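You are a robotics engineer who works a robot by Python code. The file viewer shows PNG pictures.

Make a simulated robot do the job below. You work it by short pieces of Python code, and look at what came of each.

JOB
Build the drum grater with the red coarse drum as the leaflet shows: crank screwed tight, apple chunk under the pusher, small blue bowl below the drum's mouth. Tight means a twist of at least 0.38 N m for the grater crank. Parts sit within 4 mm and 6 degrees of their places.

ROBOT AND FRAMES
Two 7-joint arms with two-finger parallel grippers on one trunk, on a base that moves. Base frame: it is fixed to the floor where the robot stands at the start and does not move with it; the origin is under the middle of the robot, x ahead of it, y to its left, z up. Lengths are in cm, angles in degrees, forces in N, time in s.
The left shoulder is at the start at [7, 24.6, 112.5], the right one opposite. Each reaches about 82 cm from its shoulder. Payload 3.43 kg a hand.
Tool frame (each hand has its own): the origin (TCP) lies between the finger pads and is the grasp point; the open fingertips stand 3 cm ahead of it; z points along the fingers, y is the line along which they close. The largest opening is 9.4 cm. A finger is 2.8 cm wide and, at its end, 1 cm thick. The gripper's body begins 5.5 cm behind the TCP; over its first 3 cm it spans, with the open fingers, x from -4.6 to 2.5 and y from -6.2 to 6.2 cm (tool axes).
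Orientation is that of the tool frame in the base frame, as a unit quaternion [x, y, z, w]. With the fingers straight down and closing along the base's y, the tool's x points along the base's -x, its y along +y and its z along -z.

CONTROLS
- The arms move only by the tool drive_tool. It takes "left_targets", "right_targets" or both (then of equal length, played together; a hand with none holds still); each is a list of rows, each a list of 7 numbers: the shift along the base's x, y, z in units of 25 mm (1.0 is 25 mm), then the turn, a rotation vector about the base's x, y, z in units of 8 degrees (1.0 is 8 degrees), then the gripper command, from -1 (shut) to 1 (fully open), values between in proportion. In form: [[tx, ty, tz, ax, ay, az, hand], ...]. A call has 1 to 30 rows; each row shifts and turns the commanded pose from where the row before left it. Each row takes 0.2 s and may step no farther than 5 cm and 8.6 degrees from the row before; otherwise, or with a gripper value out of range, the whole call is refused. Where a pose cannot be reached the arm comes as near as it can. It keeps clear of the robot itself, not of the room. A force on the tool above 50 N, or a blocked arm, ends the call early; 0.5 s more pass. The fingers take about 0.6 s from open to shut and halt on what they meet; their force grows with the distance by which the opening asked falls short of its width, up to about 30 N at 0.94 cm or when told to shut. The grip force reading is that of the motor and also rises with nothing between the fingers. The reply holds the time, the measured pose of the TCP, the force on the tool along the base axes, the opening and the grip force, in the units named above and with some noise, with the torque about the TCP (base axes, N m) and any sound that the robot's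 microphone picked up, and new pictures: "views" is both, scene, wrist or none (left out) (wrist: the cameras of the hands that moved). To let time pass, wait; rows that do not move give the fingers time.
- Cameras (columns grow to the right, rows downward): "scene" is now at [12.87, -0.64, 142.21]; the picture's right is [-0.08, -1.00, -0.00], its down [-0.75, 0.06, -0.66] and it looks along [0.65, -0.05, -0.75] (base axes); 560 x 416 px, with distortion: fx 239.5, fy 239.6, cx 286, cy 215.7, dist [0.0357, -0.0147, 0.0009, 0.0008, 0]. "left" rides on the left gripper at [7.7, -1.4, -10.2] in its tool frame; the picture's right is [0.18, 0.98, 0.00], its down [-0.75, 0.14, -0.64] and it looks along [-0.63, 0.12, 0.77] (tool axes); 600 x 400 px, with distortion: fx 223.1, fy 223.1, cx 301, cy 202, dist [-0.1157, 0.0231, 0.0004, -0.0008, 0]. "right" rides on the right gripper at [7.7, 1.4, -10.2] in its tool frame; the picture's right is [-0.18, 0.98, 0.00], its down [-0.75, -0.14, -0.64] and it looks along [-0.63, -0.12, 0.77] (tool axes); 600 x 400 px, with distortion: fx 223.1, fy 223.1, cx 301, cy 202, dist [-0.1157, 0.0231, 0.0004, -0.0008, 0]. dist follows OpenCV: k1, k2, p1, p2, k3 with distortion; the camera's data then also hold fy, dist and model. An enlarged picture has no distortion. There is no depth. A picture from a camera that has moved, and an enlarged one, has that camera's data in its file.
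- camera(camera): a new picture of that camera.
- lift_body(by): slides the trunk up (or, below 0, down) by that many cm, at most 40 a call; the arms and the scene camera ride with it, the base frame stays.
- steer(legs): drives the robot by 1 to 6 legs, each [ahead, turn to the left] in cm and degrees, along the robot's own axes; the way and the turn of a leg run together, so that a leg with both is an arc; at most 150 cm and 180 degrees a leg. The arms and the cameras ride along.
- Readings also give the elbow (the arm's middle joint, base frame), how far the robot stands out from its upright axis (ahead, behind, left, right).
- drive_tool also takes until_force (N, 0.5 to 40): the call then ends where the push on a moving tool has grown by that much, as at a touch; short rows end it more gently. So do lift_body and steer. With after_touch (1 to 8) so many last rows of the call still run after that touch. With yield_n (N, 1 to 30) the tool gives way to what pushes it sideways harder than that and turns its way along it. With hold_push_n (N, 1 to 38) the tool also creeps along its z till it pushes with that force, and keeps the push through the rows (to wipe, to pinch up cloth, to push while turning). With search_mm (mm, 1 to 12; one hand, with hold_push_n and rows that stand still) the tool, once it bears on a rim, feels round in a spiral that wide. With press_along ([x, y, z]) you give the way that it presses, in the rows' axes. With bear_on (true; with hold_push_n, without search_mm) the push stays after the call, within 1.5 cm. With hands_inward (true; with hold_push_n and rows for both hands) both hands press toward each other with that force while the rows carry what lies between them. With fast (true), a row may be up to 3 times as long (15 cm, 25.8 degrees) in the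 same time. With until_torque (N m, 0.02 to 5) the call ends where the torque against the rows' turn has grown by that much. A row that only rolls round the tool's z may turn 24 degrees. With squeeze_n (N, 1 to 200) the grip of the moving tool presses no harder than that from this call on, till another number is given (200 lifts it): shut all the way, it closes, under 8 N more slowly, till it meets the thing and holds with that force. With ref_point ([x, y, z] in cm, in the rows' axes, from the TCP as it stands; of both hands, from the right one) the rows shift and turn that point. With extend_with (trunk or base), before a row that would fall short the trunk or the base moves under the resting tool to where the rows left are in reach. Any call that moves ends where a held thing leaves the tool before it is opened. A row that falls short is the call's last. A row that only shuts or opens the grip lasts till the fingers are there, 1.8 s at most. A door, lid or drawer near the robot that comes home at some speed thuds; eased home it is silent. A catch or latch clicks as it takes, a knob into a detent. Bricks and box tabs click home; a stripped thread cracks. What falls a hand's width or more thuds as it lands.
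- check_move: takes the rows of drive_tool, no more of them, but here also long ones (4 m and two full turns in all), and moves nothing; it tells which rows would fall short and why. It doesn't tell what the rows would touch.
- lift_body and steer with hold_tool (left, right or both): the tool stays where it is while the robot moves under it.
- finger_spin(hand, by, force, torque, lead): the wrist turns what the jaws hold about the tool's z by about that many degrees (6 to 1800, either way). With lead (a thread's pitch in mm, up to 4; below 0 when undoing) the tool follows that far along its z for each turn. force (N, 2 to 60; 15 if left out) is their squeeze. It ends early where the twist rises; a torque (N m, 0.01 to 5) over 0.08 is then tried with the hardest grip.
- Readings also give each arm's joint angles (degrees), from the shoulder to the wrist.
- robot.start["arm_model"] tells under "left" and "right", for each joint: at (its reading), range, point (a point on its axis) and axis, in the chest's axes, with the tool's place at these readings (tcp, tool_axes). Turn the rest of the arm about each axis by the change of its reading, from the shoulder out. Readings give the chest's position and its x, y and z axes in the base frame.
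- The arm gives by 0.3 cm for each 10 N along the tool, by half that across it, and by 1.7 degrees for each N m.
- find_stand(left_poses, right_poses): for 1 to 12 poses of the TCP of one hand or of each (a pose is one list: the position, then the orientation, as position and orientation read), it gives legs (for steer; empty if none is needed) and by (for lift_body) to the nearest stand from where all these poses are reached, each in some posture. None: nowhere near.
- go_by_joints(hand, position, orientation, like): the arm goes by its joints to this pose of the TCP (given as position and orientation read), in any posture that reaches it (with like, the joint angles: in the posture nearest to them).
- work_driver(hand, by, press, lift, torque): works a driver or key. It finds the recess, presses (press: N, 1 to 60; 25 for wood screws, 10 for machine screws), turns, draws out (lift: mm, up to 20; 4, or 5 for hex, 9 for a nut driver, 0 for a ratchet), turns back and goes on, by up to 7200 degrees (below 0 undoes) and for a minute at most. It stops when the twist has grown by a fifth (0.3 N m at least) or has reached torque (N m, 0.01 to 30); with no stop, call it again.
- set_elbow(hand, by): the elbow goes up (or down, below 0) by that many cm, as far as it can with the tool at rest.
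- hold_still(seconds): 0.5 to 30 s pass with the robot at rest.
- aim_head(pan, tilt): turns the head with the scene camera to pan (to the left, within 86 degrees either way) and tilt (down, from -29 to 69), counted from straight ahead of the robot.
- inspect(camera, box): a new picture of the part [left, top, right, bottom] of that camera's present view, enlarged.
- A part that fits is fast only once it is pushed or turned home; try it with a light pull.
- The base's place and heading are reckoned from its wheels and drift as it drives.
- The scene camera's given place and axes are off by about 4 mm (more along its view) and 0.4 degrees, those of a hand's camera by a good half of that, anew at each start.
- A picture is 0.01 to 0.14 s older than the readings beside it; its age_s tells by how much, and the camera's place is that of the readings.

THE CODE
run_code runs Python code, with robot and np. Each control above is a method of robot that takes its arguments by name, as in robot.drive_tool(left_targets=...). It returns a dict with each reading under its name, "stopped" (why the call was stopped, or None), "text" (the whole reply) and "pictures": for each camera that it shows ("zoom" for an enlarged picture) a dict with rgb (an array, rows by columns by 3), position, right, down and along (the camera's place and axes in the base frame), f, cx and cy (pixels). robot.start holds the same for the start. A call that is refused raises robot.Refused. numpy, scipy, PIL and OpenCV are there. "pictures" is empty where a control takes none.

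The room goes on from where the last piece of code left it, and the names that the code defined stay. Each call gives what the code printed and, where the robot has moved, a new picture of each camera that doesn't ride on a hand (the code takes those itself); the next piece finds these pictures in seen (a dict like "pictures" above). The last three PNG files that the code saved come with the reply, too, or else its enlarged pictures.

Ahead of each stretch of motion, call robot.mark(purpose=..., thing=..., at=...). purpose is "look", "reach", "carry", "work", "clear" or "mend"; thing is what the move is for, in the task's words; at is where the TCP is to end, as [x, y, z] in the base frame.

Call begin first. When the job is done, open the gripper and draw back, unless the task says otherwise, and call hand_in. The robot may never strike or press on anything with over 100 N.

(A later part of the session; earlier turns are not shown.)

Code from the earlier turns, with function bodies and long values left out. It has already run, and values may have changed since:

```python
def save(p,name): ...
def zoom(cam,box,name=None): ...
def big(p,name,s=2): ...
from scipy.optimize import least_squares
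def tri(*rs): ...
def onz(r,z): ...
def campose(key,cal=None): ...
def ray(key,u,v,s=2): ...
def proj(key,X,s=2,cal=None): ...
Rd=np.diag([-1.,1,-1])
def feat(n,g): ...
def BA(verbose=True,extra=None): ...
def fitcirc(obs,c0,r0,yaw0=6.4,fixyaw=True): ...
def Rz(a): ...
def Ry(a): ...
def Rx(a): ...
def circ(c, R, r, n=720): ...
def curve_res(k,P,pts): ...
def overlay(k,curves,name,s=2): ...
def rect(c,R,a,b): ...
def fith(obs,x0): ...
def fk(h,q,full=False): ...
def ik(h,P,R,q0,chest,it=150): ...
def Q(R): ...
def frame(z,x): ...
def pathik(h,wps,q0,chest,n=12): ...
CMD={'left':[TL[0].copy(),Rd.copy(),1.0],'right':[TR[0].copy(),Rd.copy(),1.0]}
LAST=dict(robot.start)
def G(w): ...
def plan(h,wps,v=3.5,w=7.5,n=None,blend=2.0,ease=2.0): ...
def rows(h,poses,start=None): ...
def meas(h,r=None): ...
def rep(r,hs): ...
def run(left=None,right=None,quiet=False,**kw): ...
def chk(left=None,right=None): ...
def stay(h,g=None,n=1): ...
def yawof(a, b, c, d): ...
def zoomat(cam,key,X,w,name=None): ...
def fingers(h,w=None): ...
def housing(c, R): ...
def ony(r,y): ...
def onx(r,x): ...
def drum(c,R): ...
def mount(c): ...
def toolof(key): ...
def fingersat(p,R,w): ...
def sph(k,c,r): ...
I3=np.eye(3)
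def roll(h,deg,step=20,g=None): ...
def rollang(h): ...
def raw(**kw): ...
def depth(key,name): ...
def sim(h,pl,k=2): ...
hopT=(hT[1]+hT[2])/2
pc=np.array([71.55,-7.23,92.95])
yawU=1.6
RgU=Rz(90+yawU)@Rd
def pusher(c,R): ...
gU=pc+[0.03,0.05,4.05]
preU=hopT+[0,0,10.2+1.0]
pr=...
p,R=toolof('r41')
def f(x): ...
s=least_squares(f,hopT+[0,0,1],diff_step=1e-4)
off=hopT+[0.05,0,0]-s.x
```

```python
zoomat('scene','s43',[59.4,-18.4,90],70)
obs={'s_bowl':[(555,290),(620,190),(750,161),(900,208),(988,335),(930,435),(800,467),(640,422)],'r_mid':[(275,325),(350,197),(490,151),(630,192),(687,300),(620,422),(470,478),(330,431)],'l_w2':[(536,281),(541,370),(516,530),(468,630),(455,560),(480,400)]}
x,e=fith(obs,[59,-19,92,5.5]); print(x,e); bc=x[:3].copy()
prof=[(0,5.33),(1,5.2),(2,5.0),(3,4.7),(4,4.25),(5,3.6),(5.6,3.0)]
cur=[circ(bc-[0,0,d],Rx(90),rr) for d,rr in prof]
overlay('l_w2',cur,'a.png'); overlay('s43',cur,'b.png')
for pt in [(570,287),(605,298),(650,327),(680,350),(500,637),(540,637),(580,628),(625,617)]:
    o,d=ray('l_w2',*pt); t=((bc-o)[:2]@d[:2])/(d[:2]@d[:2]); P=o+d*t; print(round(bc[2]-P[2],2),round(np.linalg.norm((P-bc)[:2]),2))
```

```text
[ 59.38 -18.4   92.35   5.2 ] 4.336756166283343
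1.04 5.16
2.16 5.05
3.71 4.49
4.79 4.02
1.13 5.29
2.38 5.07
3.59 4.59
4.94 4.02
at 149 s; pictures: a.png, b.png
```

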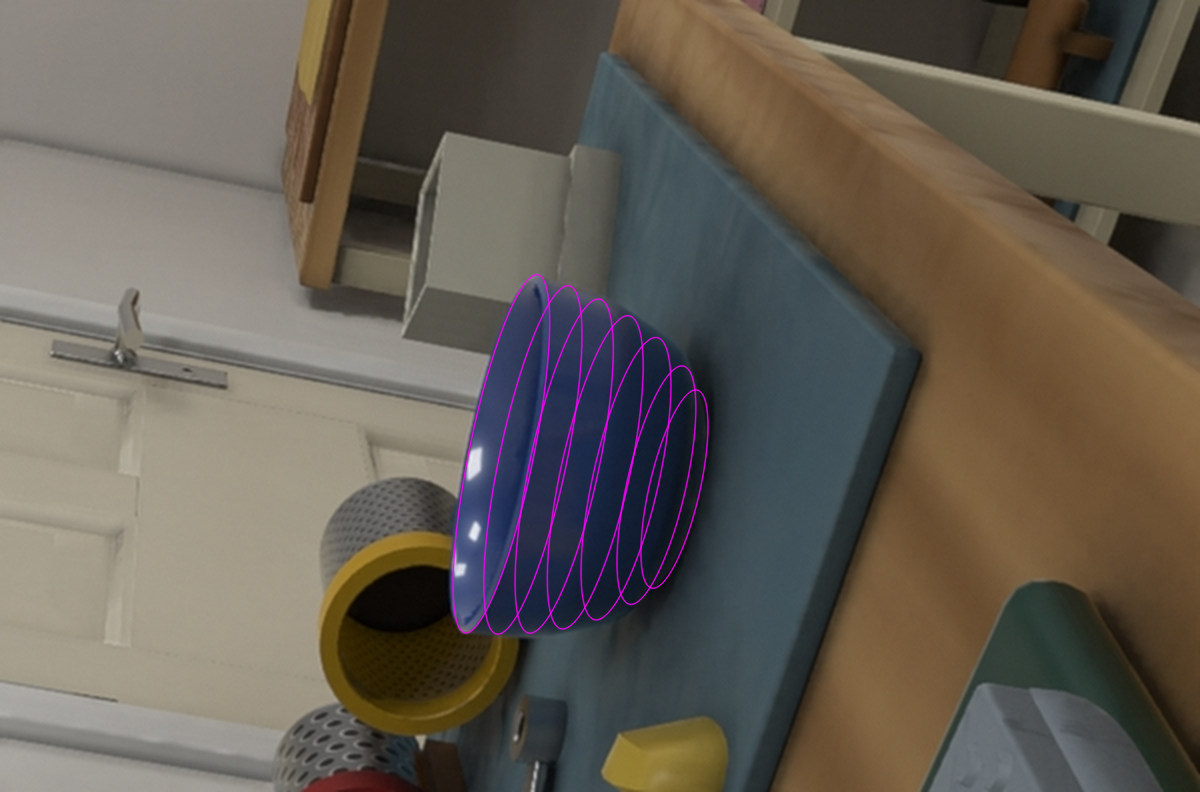

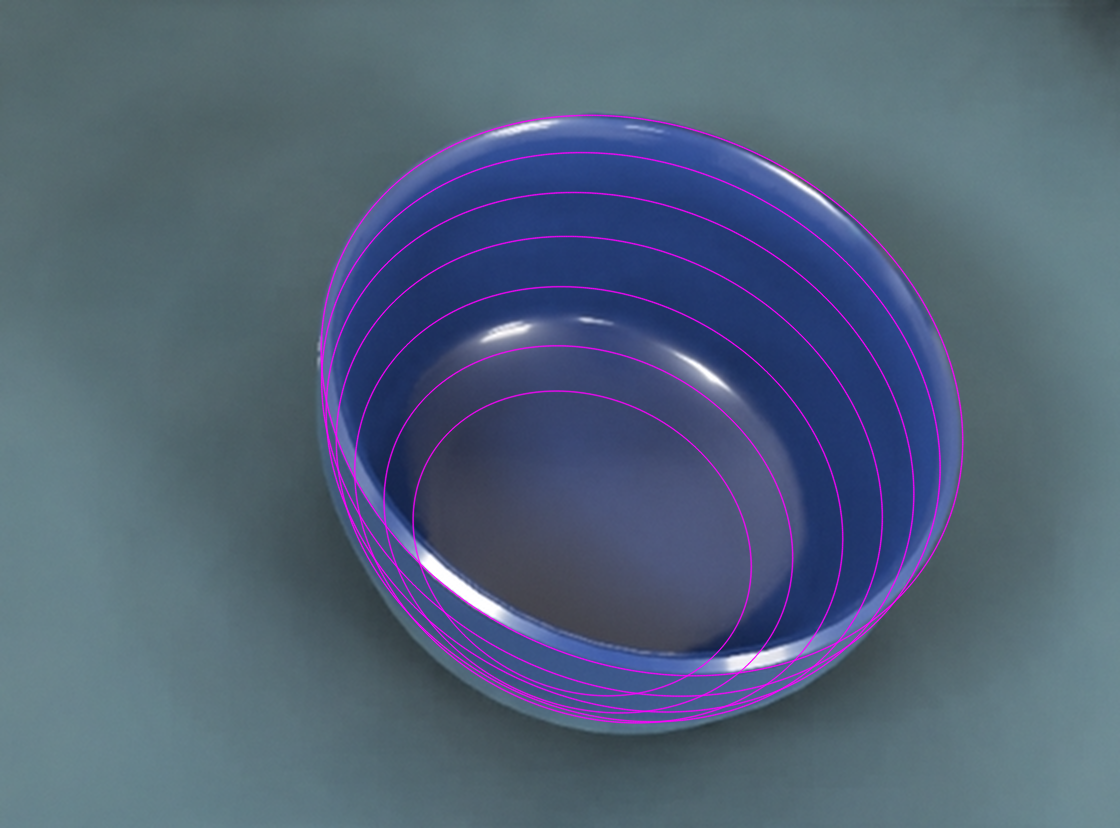

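```python
RgB=Rx(-7)@Rd; dB=np.array([0,5.2,1.05]); gB=bc+dB
bT=np.array([55.8,24.2,91.9]); plB=bT+dB
def segd(a,b,c,d):
    A=np.linspace(a,b,40);B=np.linspace(c,d,40); return np.linalg.norm(A[:,None]-B[None],axis=2).min()
def sim2(pl,q=None,k=2,bowl=False):
    q=np.array(LAST['left_joint angles']) if q is None else q; chh=np.array(LAST['chest position']); g0,g1=np.array([55.85,15.3,95]),np.array([55.85,15.3,114.5])
    for i,(P,R_,g) in enumerate(pl):
        q,e=ik('left',P,R_,q,chh); pts=fk('left',q,True)[2]+chh
        if i%k==k-1 or i==len(pl)-1: print(P.round(1),'wr',pts[5].round(0),'el',pts[3].round(0),q.round(0),round(e,1),'clear fore %.1f tool %.1f cam %.1f'%(segd(pts[3],pts[5],g0,g1),segd(P+3*R_[:,2],pts[5],g0,g1),segd(P+R_@[9,-1.8,-11],P+R_@[9,-1.8,-11],g0,g1)),(P+R_@RgB.T@-dB).round(1) if bowl else '')
    return q
p,R,_=CMD['right']
prel=[(p,R,G(5.5)),(p+[0,0,1.0],R,G(6.5)),(p+[0,0,3.0],R,G(7))]
sv=CMD['right']; CMD['right']=list(prel[-1])
pr=plan('right',[(p+[0,-3,5.5],None,G(8)),([52,-38,119],Rz(30)@Rd,1.0)],v=4.3); CMD['right']=sv
pl=stay('left',n=4)+plan('left',[([53,27,124],Rx(-55)@Rd,G(6)),([52,8,123],Rx(-25)@Rd,G(3.6)),(gB+[-1,2,12],RgB,G(3.6)),(gB-RgB[:,2]*4,RgB,G(3.6),2)],v=4)
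q=sim2(pl); c=chk(left=pl+[(gB,RgB,0)],right=pr)
sv=CMD['left']; CMD['left']=[gB,RgB,-1.0]
pc_=plan('left',[(gB+[-0.5,0.5,5],None,None,1.8),([45,5,108],),([44.5,25,108],),(plB+[-4,6,8],),(plB+[0,3.5,1.8],None,None,2),(plB+[0,0,1.2],None,None,1)],v=3.4); CMD['left']=sv
print(len(pc_)); q=sim2([(gB,RgB,0)]+pc_,q,bowl=True)
c=chk(left=pl[4::3]+[(gB,RgB,0)]+pc_[::2]+[(plB,RgB,0)],right=pr[::3]+pr[-1:])
```

```text
[ 55.8  35.  115. ] wr [ 56.  54. 115.] el [ 30.  47. 136.] [ 162.   49.  -24.  100.   79. -121.   -1.] 0.0 clear fore 38.0 tool 16.7 cam 32.1 
[ 55.8  35.  115. ] wr [ 56.  54. 115.] el [ 30.  47. 136.] [ 162.   49.  -24.  100.   79. -121.   -1.] 0.0 clear fore 38.0 tool 16.7 cam 32.1 
[ 55.2  33.3 116.9] wr [ 55.  52. 119.] el [ 30.  44. 139.] [ 167.   40.  -27.  104.   77. -117.   -4.] 0.0 clear fore 36.8 tool 15.2 cam 30.8 
[ 54.1  30.  120.6] wr [ 54.  48. 128.] el [ 30.  34. 146.] [ 169.   15.  -32.  111.   88. -120.   -5.] 0.0 clear fore 34.6 tool 13.0 cam 29.1 
[ 53.1  25.4 123.1] wr [ 53.  41. 134.] el [ 30.  20. 147.] [ 169.  -12.  -36.  117.  102. -129.   -2.] 0.0 clear fore 31.8 tool 10.6 cam 27.0 
[ 52.6  18.7 123.6] wr [ 56.  34. 136.] el [ 30.  15. 146.] [ 169.  -22.  -29.  115.  104. -128.    4.] 3.3 clear fore 28.0 tool 7.7 cam 24.1 
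[ 52.4  11.2 122.7] wr [ 61.  23. 137.] el [ 30.  14. 145.] [ 169.  -22.  -12.  105.   92. -116.   14.] 7.0 clear fore 24.0 tool 8.6 cam 22.4 
[ 53.2   4.7 119.7] wr [ 62.  12. 135.] el [ 30.  13. 145.] [169. -22.   5.  99.  75. -99.  24.] 6.7 clear fore 22.1 tool 11.8 cam 21.5 
[ 55.   -0.9 114.8] wr [ 55.   5. 133.] el [ 30.  22. 147.] [169.  -2.  33. 110.  28. -60.  42.] 0.0 clear fore 21.4 tool 15.6 cam 21.1 
[ 56.8  -6.4 109.8] wr [ 57.  -3. 128.] el [ 34.  15. 145.] [161. -15.  35. 100.  28. -58.  46.] 0.0 clear fore 22.4 tool 20.3 cam 23.6 
[ 58.2 -10.3 105.1] wr [ 58.  -8. 124.] el [ 37.  12. 141.] [150. -22.  37.  89.  19. -58.  56.] 0.0 clear fore 23.0 tool 24.4 cam 27.0 
[ 58.9 -12.  101.1] wr [ 59. -10. 120.] el [ 41.  12. 138.] [140. -22.  39.  85.   7. -55.  62.] 0.0 clear fore 21.1 tool 25.6 cam 28.4 
[ 59.3 -12.6  97.8] wr [ 59. -10. 117.] el [ 43.  12. 136.] [133. -22.  40.  82.  -1. -53.  66.] 0.0 clear fore 19.2 tool 25.9 cam 28.9 
[ 59.4 -12.7  97.4] wr [ 59. -10. 116.] el [ 43.  12. 135.] [132. -22.  40.  82.  -2. -52.  66.] 0.0 clear fore 18.9 tool 26.0 cam 29.0 
28 rows: left hand would fall short: row 11, 12, 13, 14, 15, 16, 17, 18, 19, 20, 21, 22, 23 (row 11: the arm would meet the robot's body; short by 1.3 cm and 3.0 degrees; no clear posture reaches the last pose from here; it does with the base 10.0 cm ahead and 0.0 to the left; with extend_with the robot looks for a place from which the rows are in reach)
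30
[ 59.3 -13.2  93.8] wr [ 59. -11. 113.] el [ 45.  12. 133.] [125. -22.  41.  80. -12. -50.  71.] 0.0 clear fore 16.8 tool 26.4 cam 29.4 [ 59.3 -18.4  92.8]
[ 58.9 -12.7  96.9] wr [ 59. -10. 116.] el [ 44.  13. 135.] [129. -19.  43.  83. -10. -53.  72.] 0.0 clear fore 18.0 tool 25.9 cam 29.1 [ 58.9 -17.9  95.8]
[56.7 -9.9 99.9] wr [ 57.  -8. 119.] el [ 43.  16. 138.] [137. -13.  45.  94. -10. -51.  72.] 0.0 clear fore 18.7 tool 23.2 cam 26.9 [ 56.7 -15.1  98.9]
[ 52.9  -5.  102.5] wr [ 53.  -3. 121.] el [ 40.  20. 142.] [147.  -5.  46. 109. -11. -48.  72.] 0.0 clear fore 18.3 tool 19.0 cam 24.0 [ 52.9 -10.2 101.5]
[ 49.1  -0.2 105.2] wr [ 49.   2. 124.] el [ 36.  25. 145.] [156.   5.  46. 123. -11. -47.  72.] 0.0 clear fore 17.6 tool 15.8 cam 22.5 [ 49.1  -5.4 104.1]
[ 46.1   5.1 107.2] wr [ 46.   7. 126.] el [ 32.  30. 146.] [164.  15.  43. 134. -12. -50.  71.] 0.0 clear fore 17.1 tool 13.5 cam 22.0 [ 46.1  -0.1 106.2]
[ 44.9  11.2 108. ] wr [ 45.  14. 127.] el [ 29.  38. 144.] [169.  30.  36. 142. -19. -57.  73.] 0.0 clear fore 16.6 tool 11.5 cam 21.0 [ 44.9   6.  106.9]
[ 44.7  17.9 108. ] wr [ 46.  20. 127.] el [ 28.  46. 138.] [169.  51.  29. 143. -28. -75.  79.] 1.3 clear fore 16.5 tool 11.0 cam 20.8 [ 44.7  12.7 107. ]
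[ 45.3  24.2 107.3] wr [ 47.  27. 126.] el [ 26.  53. 125.] [ 169.   80.   25.  143.  -34. -104.   88.] 1.2 clear fore 18.6 tool 13.6 cam 21.6 [ 45.3  19.  106.2]
[ 47.7  29.5 104.9] wr [ 48.  32. 124.] el [ 24.  53. 114.] [ 167.  102.   25.  141.  -38. -127.   93.] 0.0 clear fore 20.7 tool 16.1 cam 22.1 [ 47.7  24.3 103.9]
[ 50.8  33.4 101.7] wr [ 51.  36. 121.] el [ 23.  53. 111.] [ 168.  107.   20.  133.  -46. -128.   84.] 0.0 clear fore 21.9 tool 18.5 cam 22.6 [ 50.8  28.2 100.6]
[53.4 34.3 98.5] wr [ 53.  37. 117.] el [ 24.  53. 115.] [ 169.   99.   10.  127.  -56. -110.   71.] 0.0 clear fore 21.7 tool 18.8 cam 21.9 [53.4 29.1 97.5]
[55.1 33.1 95.8] wr [ 55.  35. 115.] el [ 28.  52. 125.] [153.  76.  13. 123. -58. -79.  58.] 0.0 clear fore 20.1 tool 17.5 cam 19.9 [55.1 27.9 94.7]
[55.8 31.3 94.5] wr [ 56.  34. 113.] el [ 31.  51. 127.] [145.  70.  18. 123. -59. -72.  58.] 0.0 clear fore 18.4 tool 16.0 cam 18.0 [55.8 26.1 93.4]
[55.8 29.6 94.2] wr [ 56.  32. 113.] el [ 32.  51. 128.] [142.  66.  20. 123. -60. -69.  60.] 0.0 clear fore 16.7 tool 14.3 cam 16.6 [55.8 24.4 93.1]
[55.8 29.4 94.2] wr [ 56.  32. 113.] el [ 32.  51. 128.] [142.  66.  21. 123. -60. -69.  60.] 0.0 clear fore 16.4 tool 14.1 cam 16.4 [55.8 24.2 93.1]
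25 rows: left hand would fall short: row 3, 4, 5, 6, 7, 8, 9, 10, 11, 12, 13, 14, 15, 16, 17, 18, 19, 20, 21, 22, 23, 24, 25 (row 3: the arm would meet the robot's body; short by 1.2 cm and 3.0 degrees; another posture of the arm reaches the last pose; with extend_with the robot looks for a place from which the rows are in reach)
at 149 s; pictures: scene
```

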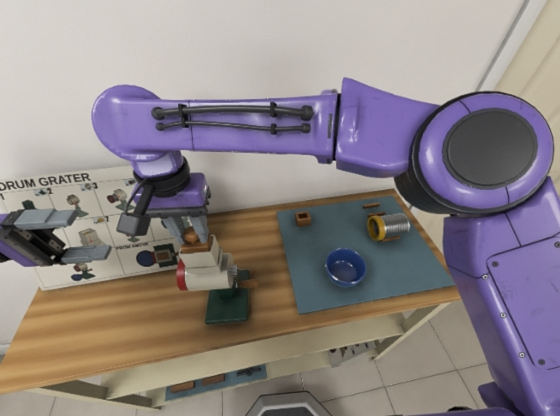

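```python
yb=-35
RgB=Rz(yb)@Rx(-7)@Rd; dB=Rz(yb)@np.array([0,5.2,1.05]); gB=bc+dB; plB=bT+dB
pl=plan('left',[([56,34,118],Rz(yb*.8)@Rx(-15)@Rd,G(5)),([56,22,122],RgB,G(3.6)),([57,6,121],RgB,G(3.6)),(gB+[0,2,12],RgB,G(3.6)),(gB-RgB[:,2]*4,RgB,G(3.6),2.2)],v=4.4,w=8.2)
print(len(pl)); q=sim2(pl); c=chk(left=pl+[(gB,RgB,0)],right=pr)
sv=CMD['left']; CMD['left']=[gB,RgB,-1.0]
pc_=plan('left',[(gB+[-0.5,0.5,5],None,None,1.8),([48,4,107],),([47.5,24,107],),(plB+[-4,6,8],),(plB+[0,3.5,1.8],None,None,2),(plB+[0,0,1.2],None,None,1)],v=3.4); CMD['left']=sv
print(len(pc_)); q=sim2([(gB,RgB,0)]+pc_,q,bowl=True)
c=chk(left=pl[1::3]+[(gB,RgB,0)]+pc_[::2]+[(plB,RgB,0)],right=pr[::3]+pr[-1:])
```

```text
28
[ 55.8  34.9 115.3] wr [ 57.  54. 118.] el [ 31.  45. 138.] [ 162.   44.  -24.   99.   76. -120.   -3.] 0.0 clear fore 37.7 tool 16.6 cam 32.1 
[ 55.9  34.7 115.9] wr [ 58.  52. 123.] el [ 31.  42. 141.] [ 163.   34.  -25.   99.   69. -117.   -9.] 0.0 clear fore 36.9 tool 16.6 cam 31.8 
[ 55.9  34.5 116.5] wr [ 59.  49. 128.] el [ 32.  37. 144.] [ 165.   23.  -25.  100.   62. -112.  -15.] 0.0 clear fore 35.8 tool 16.9 cam 31.3 
[ 55.9  34.3 117.1] wr [ 59.  45. 132.] el [ 31.  32. 146.] [ 167.   13.  -25.  102.   54. -105.  -21.] 0.0 clear fore 34.3 tool 17.3 cam 30.5 
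[ 56.   33.8 117.8] wr [ 59.  40. 135.] el [ 30.  27. 147.] [169.   2. -25. 105.  47. -97. -27.] 0.0 clear fore 32.4 tool 17.5 cam 29.3 
[ 56.   29.3 119.6] wr [ 58.  33. 138.] el [ 30.  16. 146.] [169. -20. -27. 109.  60. -99. -35.] 0.0 clear fore 29.0 tool 13.6 cam 26.0 
[ 56.1  21.1 121.5] wr [ 62.  24. 140.] el [ 30.  15. 146.] [ 169.  -22.  -16.  101.   62. -106.  -22.] 3.3 clear fore 27.1 tool 6.8 cam 22.2 
[ 56.6  12.6 121.4] wr [ 63.  15. 139.] el [ 30.  14. 145.] [ 169.  -22.   -2.   95.   61. -106.   -6.] 3.9 clear fore 25.8 tool 5.0 cam 19.4 
[ 57.6   4.8 119. ] wr [ 62.   6. 137.] el [ 30.  13. 145.] [169. -22.  12.  93.  55. -95.   3.] 2.3 clear fore 25.3 tool 11.1 cam 17.7 
[ 59.3  -1.9 114.2] wr [ 61.  -0. 133.] el [ 32.  13. 144.] [164. -21.  24.  92.  43. -79.   8.] 0.0 clear fore 24.2 tool 17.5 cam 17.0 
[ 61.2  -8.1 108.7] wr [ 63.  -6. 128.] el [ 38.  12. 141.] [149. -22.  31.  81.  29. -73.  18.] 0.0 clear fore 23.3 tool 23.5 cam 19.5 
[ 62.3 -12.  103.8] wr [ 64. -10. 123.] el [ 42.  12. 136.] [135. -22.  37.  72.  13. -70.  28.] 0.0 clear fore 20.8 tool 27.1 cam 22.6 
[ 62.6 -13.3  99.5] wr [ 64. -11. 118.] el [ 45.  12. 133.] [126. -22.  40.  68.   3. -68.  32.] 0.0 clear fore 18.1 tool 28.1 cam 23.8 
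[ 62.6 -13.7  97.4] wr [ 64. -12. 116.] el [ 46.  12. 131.] [122. -22.  41.  66.  -2. -67.  34.] 0.0 clear fore 16.8 tool 28.4 cam 24.3 
29 rows: left hand would fall short: row 13, 14, 15, 16, 17, 18, 19, 20, 21, 22 (row 13: the arm would meet the robot's body; short by 4.2 cm and 4.0 degrees; no clear posture reaches the last pose from here; it does with the base 20.0 cm ahead and 0.0 to the left; it does with the tool turned by [25.0, -17.0, 0.0] degrees about the base axes; with extend_with the robot looks for a place from which the rows are in reach)
30
[ 62.3 -14.1  93.8] wr [ 64. -12. 113.] el [ 47.  12. 129.] [115. -22.  42.  65. -10. -64.  36.] 0.0 clear fore 14.6 tool 28.6 cam 24.6 [ 59.3 -18.4  92.8]
[ 61.9 -13.7  96.8] wr [ 63. -12. 116.] el [ 46.  13. 131.] [120. -20.  44.  68.  -8. -66.  37.] 0.0 clear fore 16.0 tool 28.1 cam 24.2 [ 58.9 -17.9  95.8]
[ 59.7 -10.8  99.7] wr [ 61.  -9. 119.] el [ 45.  16. 135.] [128. -14.  46.  81.  -9. -63.  38.] 0.0 clear fore 17.3 tool 25.0 cam 21.7 [ 56.7 -15.1  98.7]
[ 55.9  -6.  102.1] wr [ 57.  -4. 121.] el [ 43.  20. 139.] [138.  -5.  47.  99. -11. -58.  38.] 0.0 clear fore 17.3 tool 20.0 cam 18.2 [ 52.9 -10.3 101.1]
[ 52.   -1.1 104.5] wr [ 53.   1. 123.] el [ 40.  25. 143.] [147.   4.  46. 113. -12. -56.  38.] 0.0 clear fore 16.7 tool 15.6 cam 16.4 [ 49.1  -5.4 103.4]
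[ 49.    4.1 106.3] wr [ 50.   6. 125.] el [ 36.  30. 144.] [155.  14.  44. 125. -13. -56.  37.] 0.0 clear fore 15.2 tool 12.0 cam 16.0 [ 46.1  -0.1 105.3]
[ 47.8  10.3 107. ] wr [ 49.  12. 126.] el [ 33.  35. 144.] [161.  25.  36. 133. -16. -59.  34.] 0.0 clear fore 13.5 tool 8.5 cam 16.0 [ 44.9   6.  105.9]
[ 47.7  16.9 107. ] wr [ 49.  19. 126.] el [ 30.  40. 143.] [169.  35.  24. 138. -20. -64.  29.] 0.0 clear fore 13.7 tool 8.0 cam 17.4 [ 44.7  12.7 106. ]
[ 48.3  23.2 106.4] wr [ 50.  25. 125.] el [ 28.  49. 134.] [169.  60.  20. 138. -34. -83.  39.] 0.0 clear fore 15.8 tool 10.8 cam 20.0 [ 45.3  18.9 105.3]
[ 50.7  28.6 104.3] wr [ 52.  30. 123.] el [ 27.  52. 128.] [169.  73.  14. 133. -40. -95.  38.] 0.0 clear fore 17.9 tool 14.1 cam 22.2 [ 47.7  24.3 103.3]
[ 53.9  32.5 101.4] wr [ 55.  34. 120.] el [ 28.  52. 127.] [162.  74.  14. 125. -45. -93.  29.] 0.0 clear fore 20.0 tool 17.1 cam 24.0 [ 50.9  28.3 100.4]
[56.4 33.4 98.4] wr [ 58.  35. 117.] el [ 30.  51. 128.] [150.  70.  19. 119. -48. -85.  23.] 0.0 clear fore 20.3 tool 17.8 cam 24.0 [53.4 29.1 97.4]
[58.1 32.1 95.7] wr [ 59.  34. 115.] el [ 33.  50. 128.] [140.  63.  24. 115. -50. -76.  20.] 0.0 clear fore 19.0 tool 16.8 cam 22.2 [55.1 27.8 94.7]
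[58.8 30.4 94.5] wr [ 60.  32. 113.] el [ 35.  49. 129.] [135.  59.  26. 114. -50. -72.  20.] 0.0 clear fore 17.5 tool 15.3 cam 20.4 [55.8 26.1 93.4]
[58.8 28.7 94.2] wr [ 60.  31. 113.] el [ 36.  48. 129.] [133.  57.  28. 114. -50. -70.  22.] 0.0 clear fore 15.9 tool 13.7 cam 18.8 [55.8 24.4 93.1]
[58.8 28.5 94.2] wr [ 60.  30. 113.] el [ 37.  48. 129.] [133.  56.  28. 115. -50. -70.  22.] 0.0 clear fore 15.6 tool 13.5 cam 18.6 [55.8 24.2 93.1]
26 rows: left hand would fall short: row 5, 6, 7, 8, 9, 10, 11, 12, 13, 14, 15, 16, 17, 18, 19, 20 (row 5: the arm would meet the robot's body; short by 8.3 cm and 8.0 degrees; another posture of the arm reaches the last pose; with extend_with the robot looks for a place from which the rows are in reach)
at 149 s; pictures: scene
```

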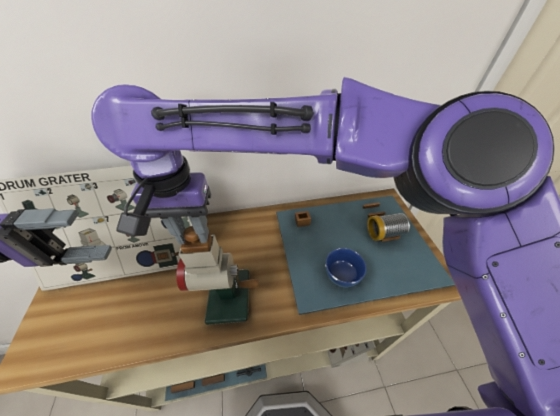

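```python
pl=plan('left',[([48,28,107],RgB,G(3.6)),([46.5,5,106],RgB,G(3.6)),(gB+[-1,3,9],RgB,G(3.6)),(gB-RgB[:,2]*4,RgB,G(3.6),2.2)],v=4.2,w=8.2)
print(len(pl)); q=sim2(pl); c=chk(left=pl+[(gB,RgB,0)],right=pr)
c=chk(left=pl[1::3]+[(gB,RgB,0)]+pc_[::2]+[(plB,RgB,0)],right=pr[::3]+pr[-1:])
chh=np.array(LAST['chest position']); q0=np.array(LAST['left_joint angles'])
for P in ([56,22,124],[58,3,122]):
    q1,e=ik('left',P,RgB,[140,30,55,100,-20,-115,20],chh); print(P,q1,e)
    for t in np.linspace(0,1,7):
        p_,R_,pts,_=fk('left',q0+(q1-q0)*t,True); print('  tip',(p_+chh+3*R_[:,2]).round(1),'el',(pts[3]+chh).round(0))
```

```text
27
[ 55.1  34.4 114.3] wr [ 56.  53. 117.] el [ 31.  45. 138.] [ 162.   43.  -25.  101.   75. -119.   -7.] 0.0 clear fore 37.2 tool 16.1 cam 31.7 
[ 53.7  33.1 112.9] wr [ 56.  51. 120.] el [ 32.  41. 141.] [ 163.   32.  -27.  106.   67. -112.  -19.] 0.0 clear fore 35.1 tool 15.3 cam 30.6 
[ 52.3  31.9 111.4] wr [ 55.  47. 123.] el [ 32.  36. 144.] [ 164.   20.  -28.  112.   60. -101.  -31.] 0.0 clear fore 32.3 tool 14.8 cam 29.1 
[ 50.9  30.6 110. ] wr [ 54.  42. 125.] el [ 31.  30. 147.] [167.   8. -27. 120.  53. -88. -41.] 0.0 clear fore 28.7 tool 14.6 cam 27.3 
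[ 49.5  29.4 108.6] wr [ 52.  36. 126.] el [ 30.  22. 147.] [169.  -7. -25. 128.  52. -78. -51.] 0.0 clear fore 24.4 tool 14.6 cam 25.4 
[ 48.3  26.6 107.4] wr [ 52.  30. 125.] el [ 30.  15. 146.] [169. -22. -19. 133.  56. -70. -57.] 1.9 clear fore 18.8 tool 13.4 cam 22.6 
[ 47.5  20.5 106.7] wr [ 53.  24. 123.] el [ 30.  14. 145.] [169. -22.  -7. 132.  56. -68. -47.] 4.0 clear fore 12.9 tool 9.0 cam 19.1 
[ 47.   12.4 106.3] wr [ 54.  15. 122.] el [ 30.  13. 145.] [169. -22.  10. 126.  54. -66. -29.] 5.2 clear fore 7.5 tool 4.4 cam 16.8 
[ 48.3   5.  105.7] wr [ 50.   7. 125.] el [ 32.  25. 147.] [165.   4.  36. 128.   6. -49.  18.] 0.0 clear fore 14.5 tool 11.7 cam 16.4 
[ 52.4  -1.4 104.6] wr [ 54.   0. 123.] el [ 36.  20. 145.] [156.  -6.  39. 112.   9. -52.  21.] 0.0 clear fore 17.3 tool 15.9 cam 16.3 
[ 57.9  -7.3 103.2] wr [ 59.  -5. 122.] el [ 40.  15. 140.] [145. -16.  38.  92.  11. -59.  24.] 0.0 clear fore 19.8 tool 21.6 cam 18.7 
[ 61.5 -11.7 101. ] wr [ 63. -10. 120.] el [ 43.  12. 136.] [133. -22.  37.  75.  10. -65.  27.] 0.0 clear fore 19.6 tool 26.4 cam 22.3 
[ 62.5 -13.5  97.8] wr [ 64. -12. 117.] el [ 45.  12. 132.] [123. -22.  40.  67.  -1. -66.  33.] 0.0 clear fore 17.1 tool 28.1 cam 24.0 
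[ 62.6 -13.7  97.4] wr [ 64. -12. 116.] el [ 46.  12. 131.] [121. -22.  41.  66.  -2. -67.  34.] 0.0 clear fore 16.8 tool 28.4 cam 24.3 
28 rows: left hand would fall short: row 12, 13, 14, 15, 16, 17, 18, 19 (row 12: joint 1 at its end (1 is at the shoulder); short by 1.9 cm and 8.0 degrees; no clear posture reaches the last pose from here; it does with the base 20.0 cm ahead and 0.0 to the left; it does with the tool turned by [25.0, -17.0, 0.0] degrees about the base axes; with extend_with the robot looks for a place from which the rows are in reach)
26 rows: left hand would fall short: row 5, 6, 7, 8, 9, 10, 11, 12, 13, 14, 15, 16, 17, 18, 19, 20 (row 5: the arm would meet the robot's body; short by 8.1 cm and 10.0 degrees; another posture of the arm reaches the last pose; with extend_with the robot looks for a place from which the rows are in reach)
[56, 22, 124] [ 160.21   47.72   45.42  106.52   -2.56 -113.78   45.06] 0.00038170164578518533
  tip [ 55.7  31.9 115.1] el [ 30.  47. 136.]
  tip [ 53.7  27.8 115.5] el [ 31.  47. 136.]
  tip [ 52.   25.1 115.7] el [ 31.  46. 137.]
  tip [ 51.2  23.7 115.8] el [ 31.  46. 137.]
  tip [ 51.7  23.  116.4] el [ 31.  45. 138.]
  tip [ 53.4  22.5 117.9] el [ 31.  45. 138.]
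  tip [ 55.8  21.7 121. ] el [ 31.  45. 139.]
[58, 3, 122] [146.89  18.71  57.8   93.49  -1.22 -97.43  49.33] 0.0060225794385254825
  tip [ 55.7  31.9 115.1] el [ 30.  47. 136.]
  tip [ 55.7  27.  115.7] el [ 32.  45. 138.]
  tip [ 55.7  22.6 115.8] el [ 34.  42. 139.]
  tip [ 56.   18.6 115.9] el [ 35.  40. 140.]
  tip [ 56.8  14.2 116.2] el [ 37.  37. 141.]
  tip [ 57.6   9.  117.2] el [ 38.  34. 142.]
  tip [ 57.8   2.7 119. ] el [ 39.  31. 142.]
at 149 s; pictures: scene
```

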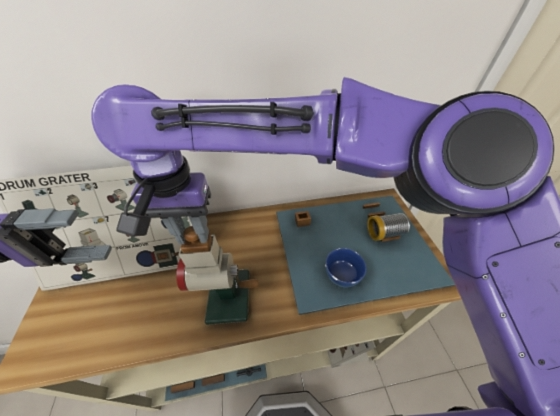

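```python
robot.mark(purpose='clear',thing='pusher',at=[52,-38,119])
r=run(right=prel[:1],quiet=True)
r=run(right=prel[1:]+pr)
zoomat('left','l44',hopT+[0,0,-3],200,'a.png')
P1=np.array([58,31,124.]); q1,e=ik('left',P1,RgB,[140,40,55,100,-20,-115,30],chh); print(q1,e)
tips=[]
for t in np.linspace(0,1,7):
    p_,R_,pts,_=fk('left',q0+(q1-q0)*t,True); tips.append(p_+chh+3*R_[:,2])
print(np.array(tips))
if min(t[1] for t in tips)>26:
    robot.mark(purpose='reach',thing='small blue bowl',at=gB.tolist())
    r=robot.go_by_joints(hand='left',position=P1.tolist(),orientation=Q(RgB),like=q1.tolist()); LAST.update(r)
    CMD['left'][:2]=[P1,RgB]; rep(r,['left'])
    pl=plan('left',[([58,6,122],RgB,G(4.5)),(gB+[0,2,12],RgB,G(3.6)),(gB-RgB[:,2]*4,RgB,G(3.6),2.2)],v=4.2)
    q=sim2(pl); c=chk(left=pl+[(gB,RgB,0)]); c=chk(left=pl[1::2]+[(gB,RgB,0)]+pc_[::2]+[(plB,RgB,0)])
```

```text
t 154.0 stopped: None | right joints allow a turn about the tool's z of: [100.0, -250.0]
  right [ 51.9  -37.97 119.02] d [-0.1   0.03  0.02] dR [-0.1  -0.5  -0.34] F [-1.0, -1.0, -0.5] T [-0.03, -0.01, 0.03] open 9.26 0.1 q [144.9, 85.7, 66.6, 118.3, -5.8, -153.9, 71.4]
[ 157.98   57.99   45.1   100.26   -4.4  -127.35   43.85] 0.00024929648169065045
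[[ 55.73  31.91 115.08]
 [ 53.31  28.61 115.18]
 [ 51.59  27.14 115.03]
 [ 51.2   27.06 114.97]
 [ 52.33  27.87 115.56]
 [ 54.74  29.16 117.41]
 [ 57.79  30.7  121.02]]
t 157.0 stopped: None
  left [ 58.15  31.11 123.99] d [ 0.15  0.11 -0.01] dR [-0.1   0.36  0.11] F [0.6, -0.4, -1.0] T [-0.02, -0.01, -0.03] open 8.96 0.0 q [161.0, 56.2, 41.0, 100.2, -3.7, -125.4, 41.5]
[ 58.   26.9 123.7] wr [ 59.  29. 143.] el [ 31.  46. 137.] [ 158.   52.   44.  102.   -5. -119.   42.] 0.0 clear fore 31.3 tool 13.0 cam 26.7 
[ 58.   18.7 123. ] wr [ 59.  21. 142.] el [ 34.  42. 139.] [ 154.   42.   49.  103.   -5. -109.   45.] 0.0 clear fore 28.1 tool 6.6 cam 22.0 
[ 58.1  10.7 122.1] wr [ 59.  13. 141.] el [ 37.  37. 141.] [ 150.   31.   54.  100.   -4. -101.   47.] 0.0 clear fore 26.5 tool 7.1 cam 19.5 
[ 58.8   3.5 119.2] wr [ 60.   5. 138.] el [ 40.  32. 141.] [144.  20.  57.  96.  -6. -94.  48.] 0.0 clear fore 24.5 tool 12.5 cam 17.9 
[ 60.1  -2.6 114.1] wr [ 61.  -1. 133.] el [ 43.  27. 139.] [136.   9.  58.  90. -10. -86.  48.] 0.0 clear fore 21.7 tool 18.3 cam 17.3 
[ 61.5  -8.4 108.7] wr [ 63.  -7. 128.] el [ 46.  21. 136.] [128.  -2.  58.  80. -14. -81.  48.] 0.0 clear fore 19.1 tool 23.8 cam 19.8 
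[ 62.3 -12.1 103.8] wr [ 64. -10. 123.] el [ 47.  17. 133.] [121. -10.  56.  71. -16. -78.  47.] 0.0 clear fore 16.8 tool 27.2 cam 22.6 
[ 62.6 -13.3  99.5] wr [ 64. -11. 118.] el [ 48.  16. 130.] [116. -13.  54.  68. -19. -74.  46.] 0.0 clear fore 14.8 tool 28.1 cam 23.8 
[ 62.6 -13.7  97.4] wr [ 64. -12. 116.] el [ 48.  15. 129.] [114. -15.  52.  66. -20. -72.  45.] 0.0 clear fore 13.8 tool 28.4 cam 24.3 
19 rows: every row is in reach
26 rows: every row is in reach
at 157 s; pictures: scene, a.png
```

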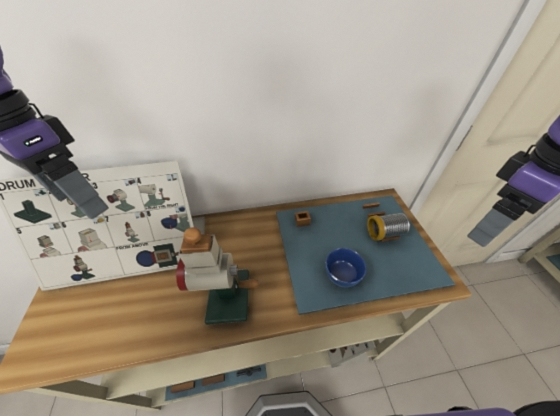

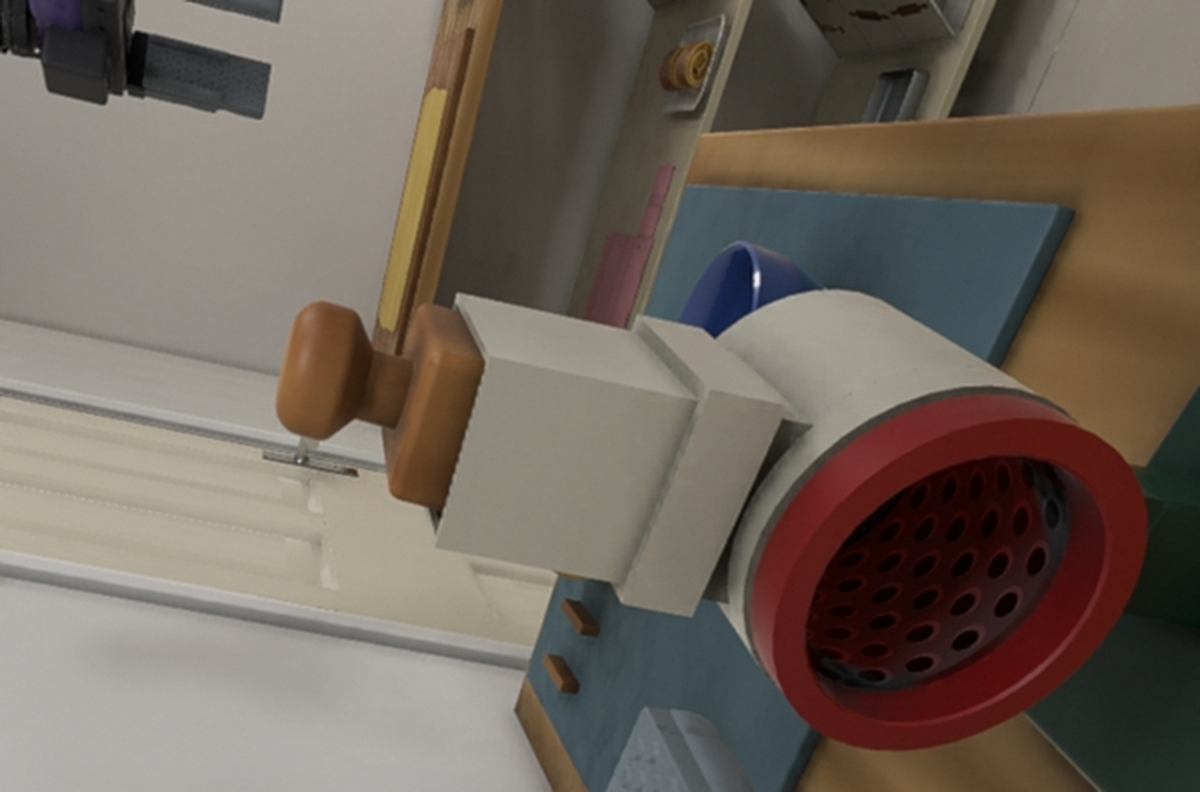

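```python
zoomat('left','l45',[55.8,15,92],200,'c.png')
r=run(left=pl); print(r['left_elbow'])
zoomat('left','l46',bc,300); p,R=toolof('l46'); print(p-CMD['left'][0])
overlay('l46',[circ(bc,Rx(90),5.33)]+fingersat(p,R,3.85)+fingersat(p+R[:,2]*4,R,3.85),'a.png')
zoomat('right','r46',[52,12,115],260,'b.png')
```

```text
t 161.0 stopped: None | left joints allow a turn about the tool's z of: [250.0, -70.0]
  left [ 62.51 -13.7   97.28] d [-0.13  0.04 -0.09] dR [-0.21  0.02 -0.08] F [-0.7, -0.2, 0.6] T [0.03, -0.01, 0.04] open 3.57 0.0 q [112.1, -13.7, 54.7, 66.7, -23.2, -73.3, 46.6]
[48.22, 15.74, 128.26]
[-0.11 -0.03 -0.11]
at 161 s; pictures: scene, c.png, a.png, b.png
```

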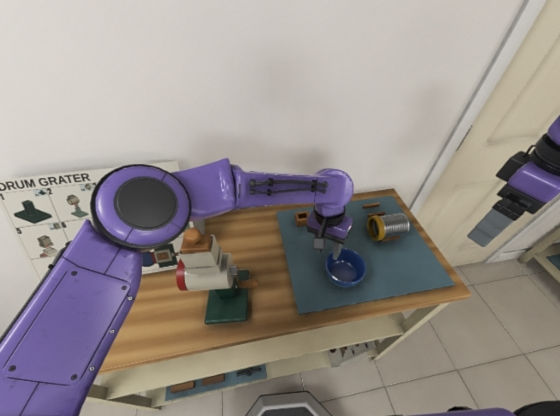

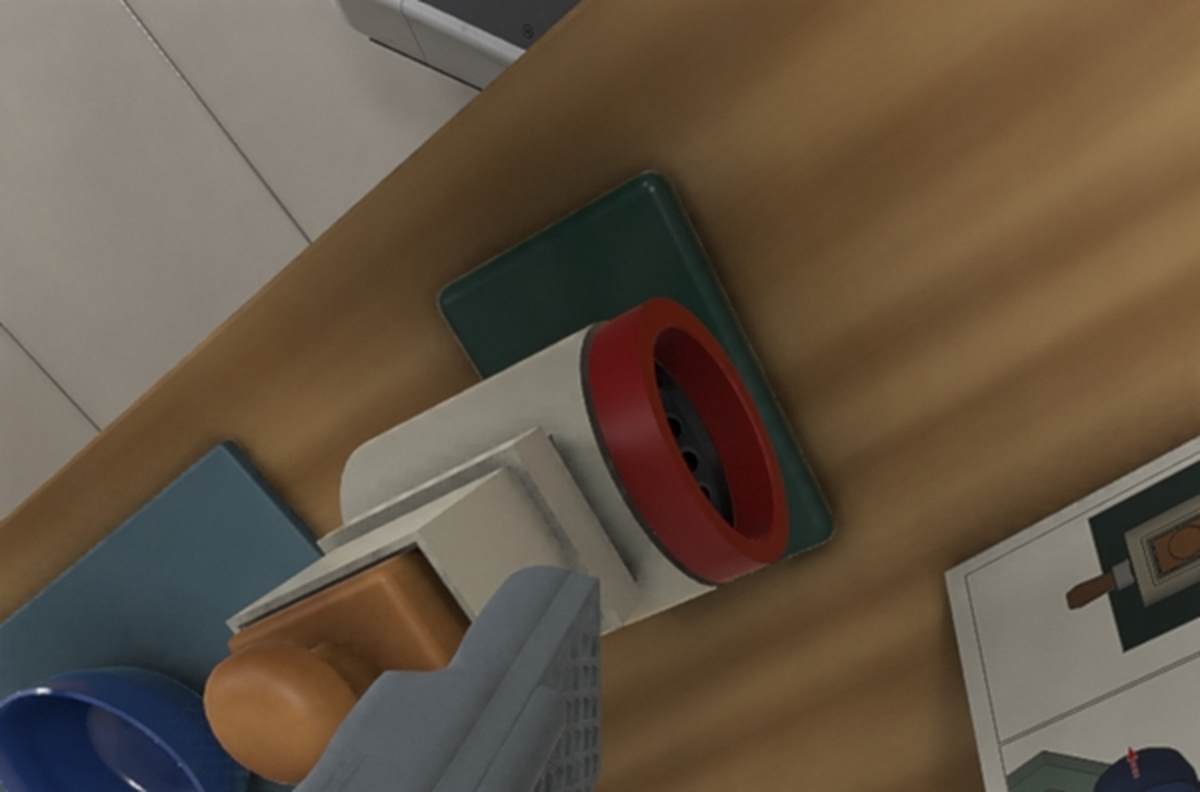

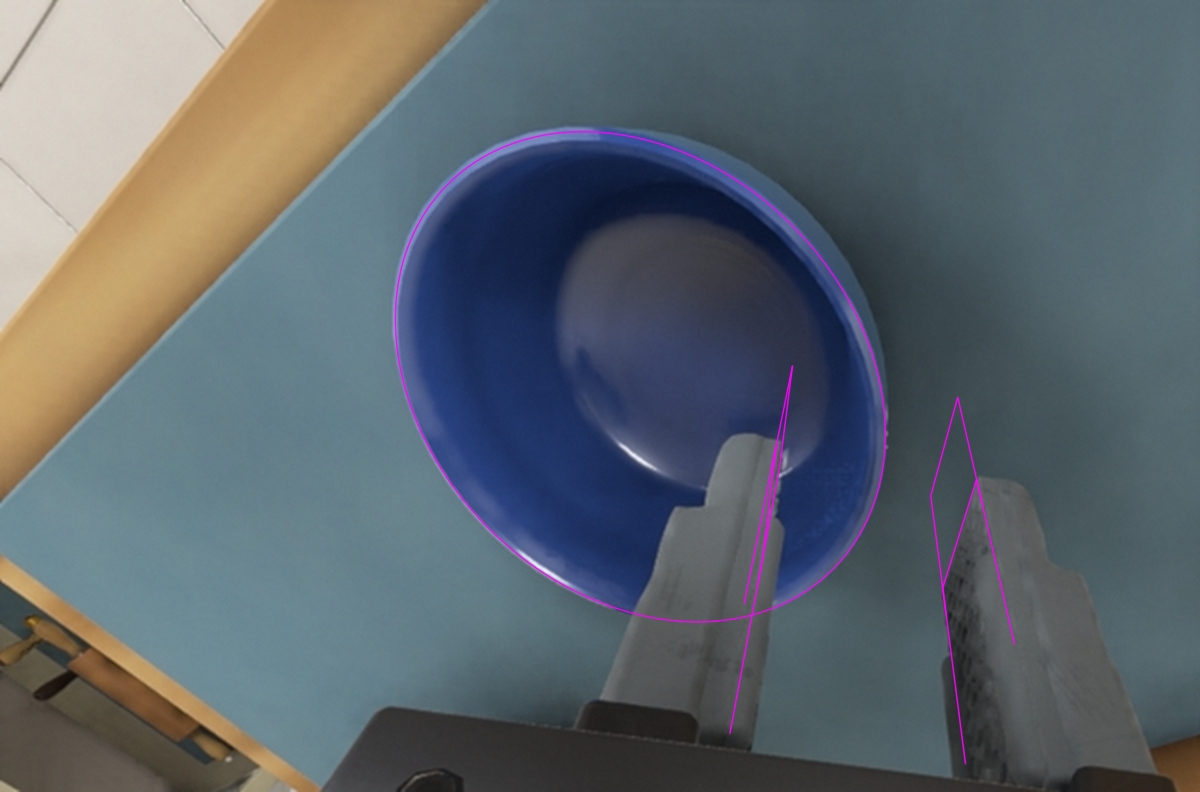

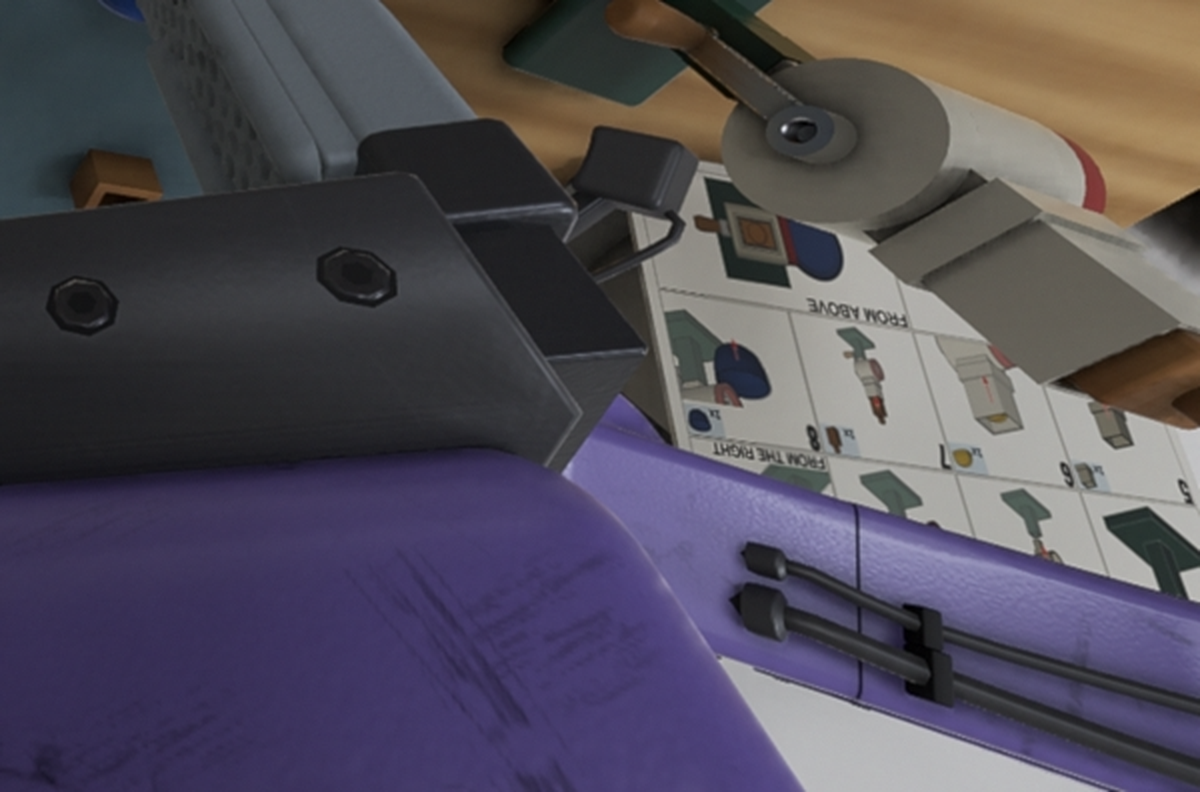

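```python
q,e=ik('left',gB,RgB,LAST['left_joint angles'],chh); _,_,pts,axs=fk('left',q,True); pts=pts+chh
kb=np.array([55.85,15.3,115]); d=kb-pts[3]; ax=abs(d@axs[3]); rad=np.sqrt(d@d-ax*ax); print(pts[3],axs[3],ax,rad)
if ax>9 or rad>9:
    g=gB+[0.08,0,0.1]
    r=run(left=plan('left',[(g,RgB,G(2.6))],v=1.2)+[(g,RgB,-1.0)],squeeze_n=20)
    zoomat('left','l47',bc,340); overlay('l47',[circ(bc,Rx(90),5.33)],'a.png')
    if 0.1<LAST['left_opening']<1.2:
        robot.mark(purpose='carry',thing='small blue bowl',at=plB.tolist())
        r=run(left=plan('left',[(g+[0,0,3],)],v=1,ease=1))
        zoomat('left','l48',bc+[0,0,3],340); overlay('l48',[circ(bc+[0,0,3],Rx(90),5.33)],'b.png')
```

```text
[ 48.62  14.41 126.04] [ 0.4   0.59 -0.7 ] 11.161840785600303 7.095321772813921
t 163.6 stopped: None | left joints allow a turn about the tool's z of: [240.0, -60.0]
  left [ 62.49 -14.12  93.52] d [0.05 0.02 0.02] dR [-0.24 -0.09 -0.08] F [0.6, 0.3, 0.5] T [-0.09, -0.03, 0.07] open 0.6 28.4 q [107.7, -15.3, 53.0, 65.1, -27.0, -69.8, 46.3]
t 165.0 stopped: None | left joints allow a turn about the tool's z of: [240.0, -60.0]
  left [ 62.37 -14.19  96.38] d [-0.07 -0.05 -0.12] dR [ 0.12 -0.08  0.02] F [0.6, 0.1, -1.5] T [0.09, -0.04, 0.0] open 0.61 27.6 q [111.3, -14.5, 54.5, 66.4, -24.3, -72.5, 47.2]
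at 165 s; pictures: scene, a.png, b.png
```

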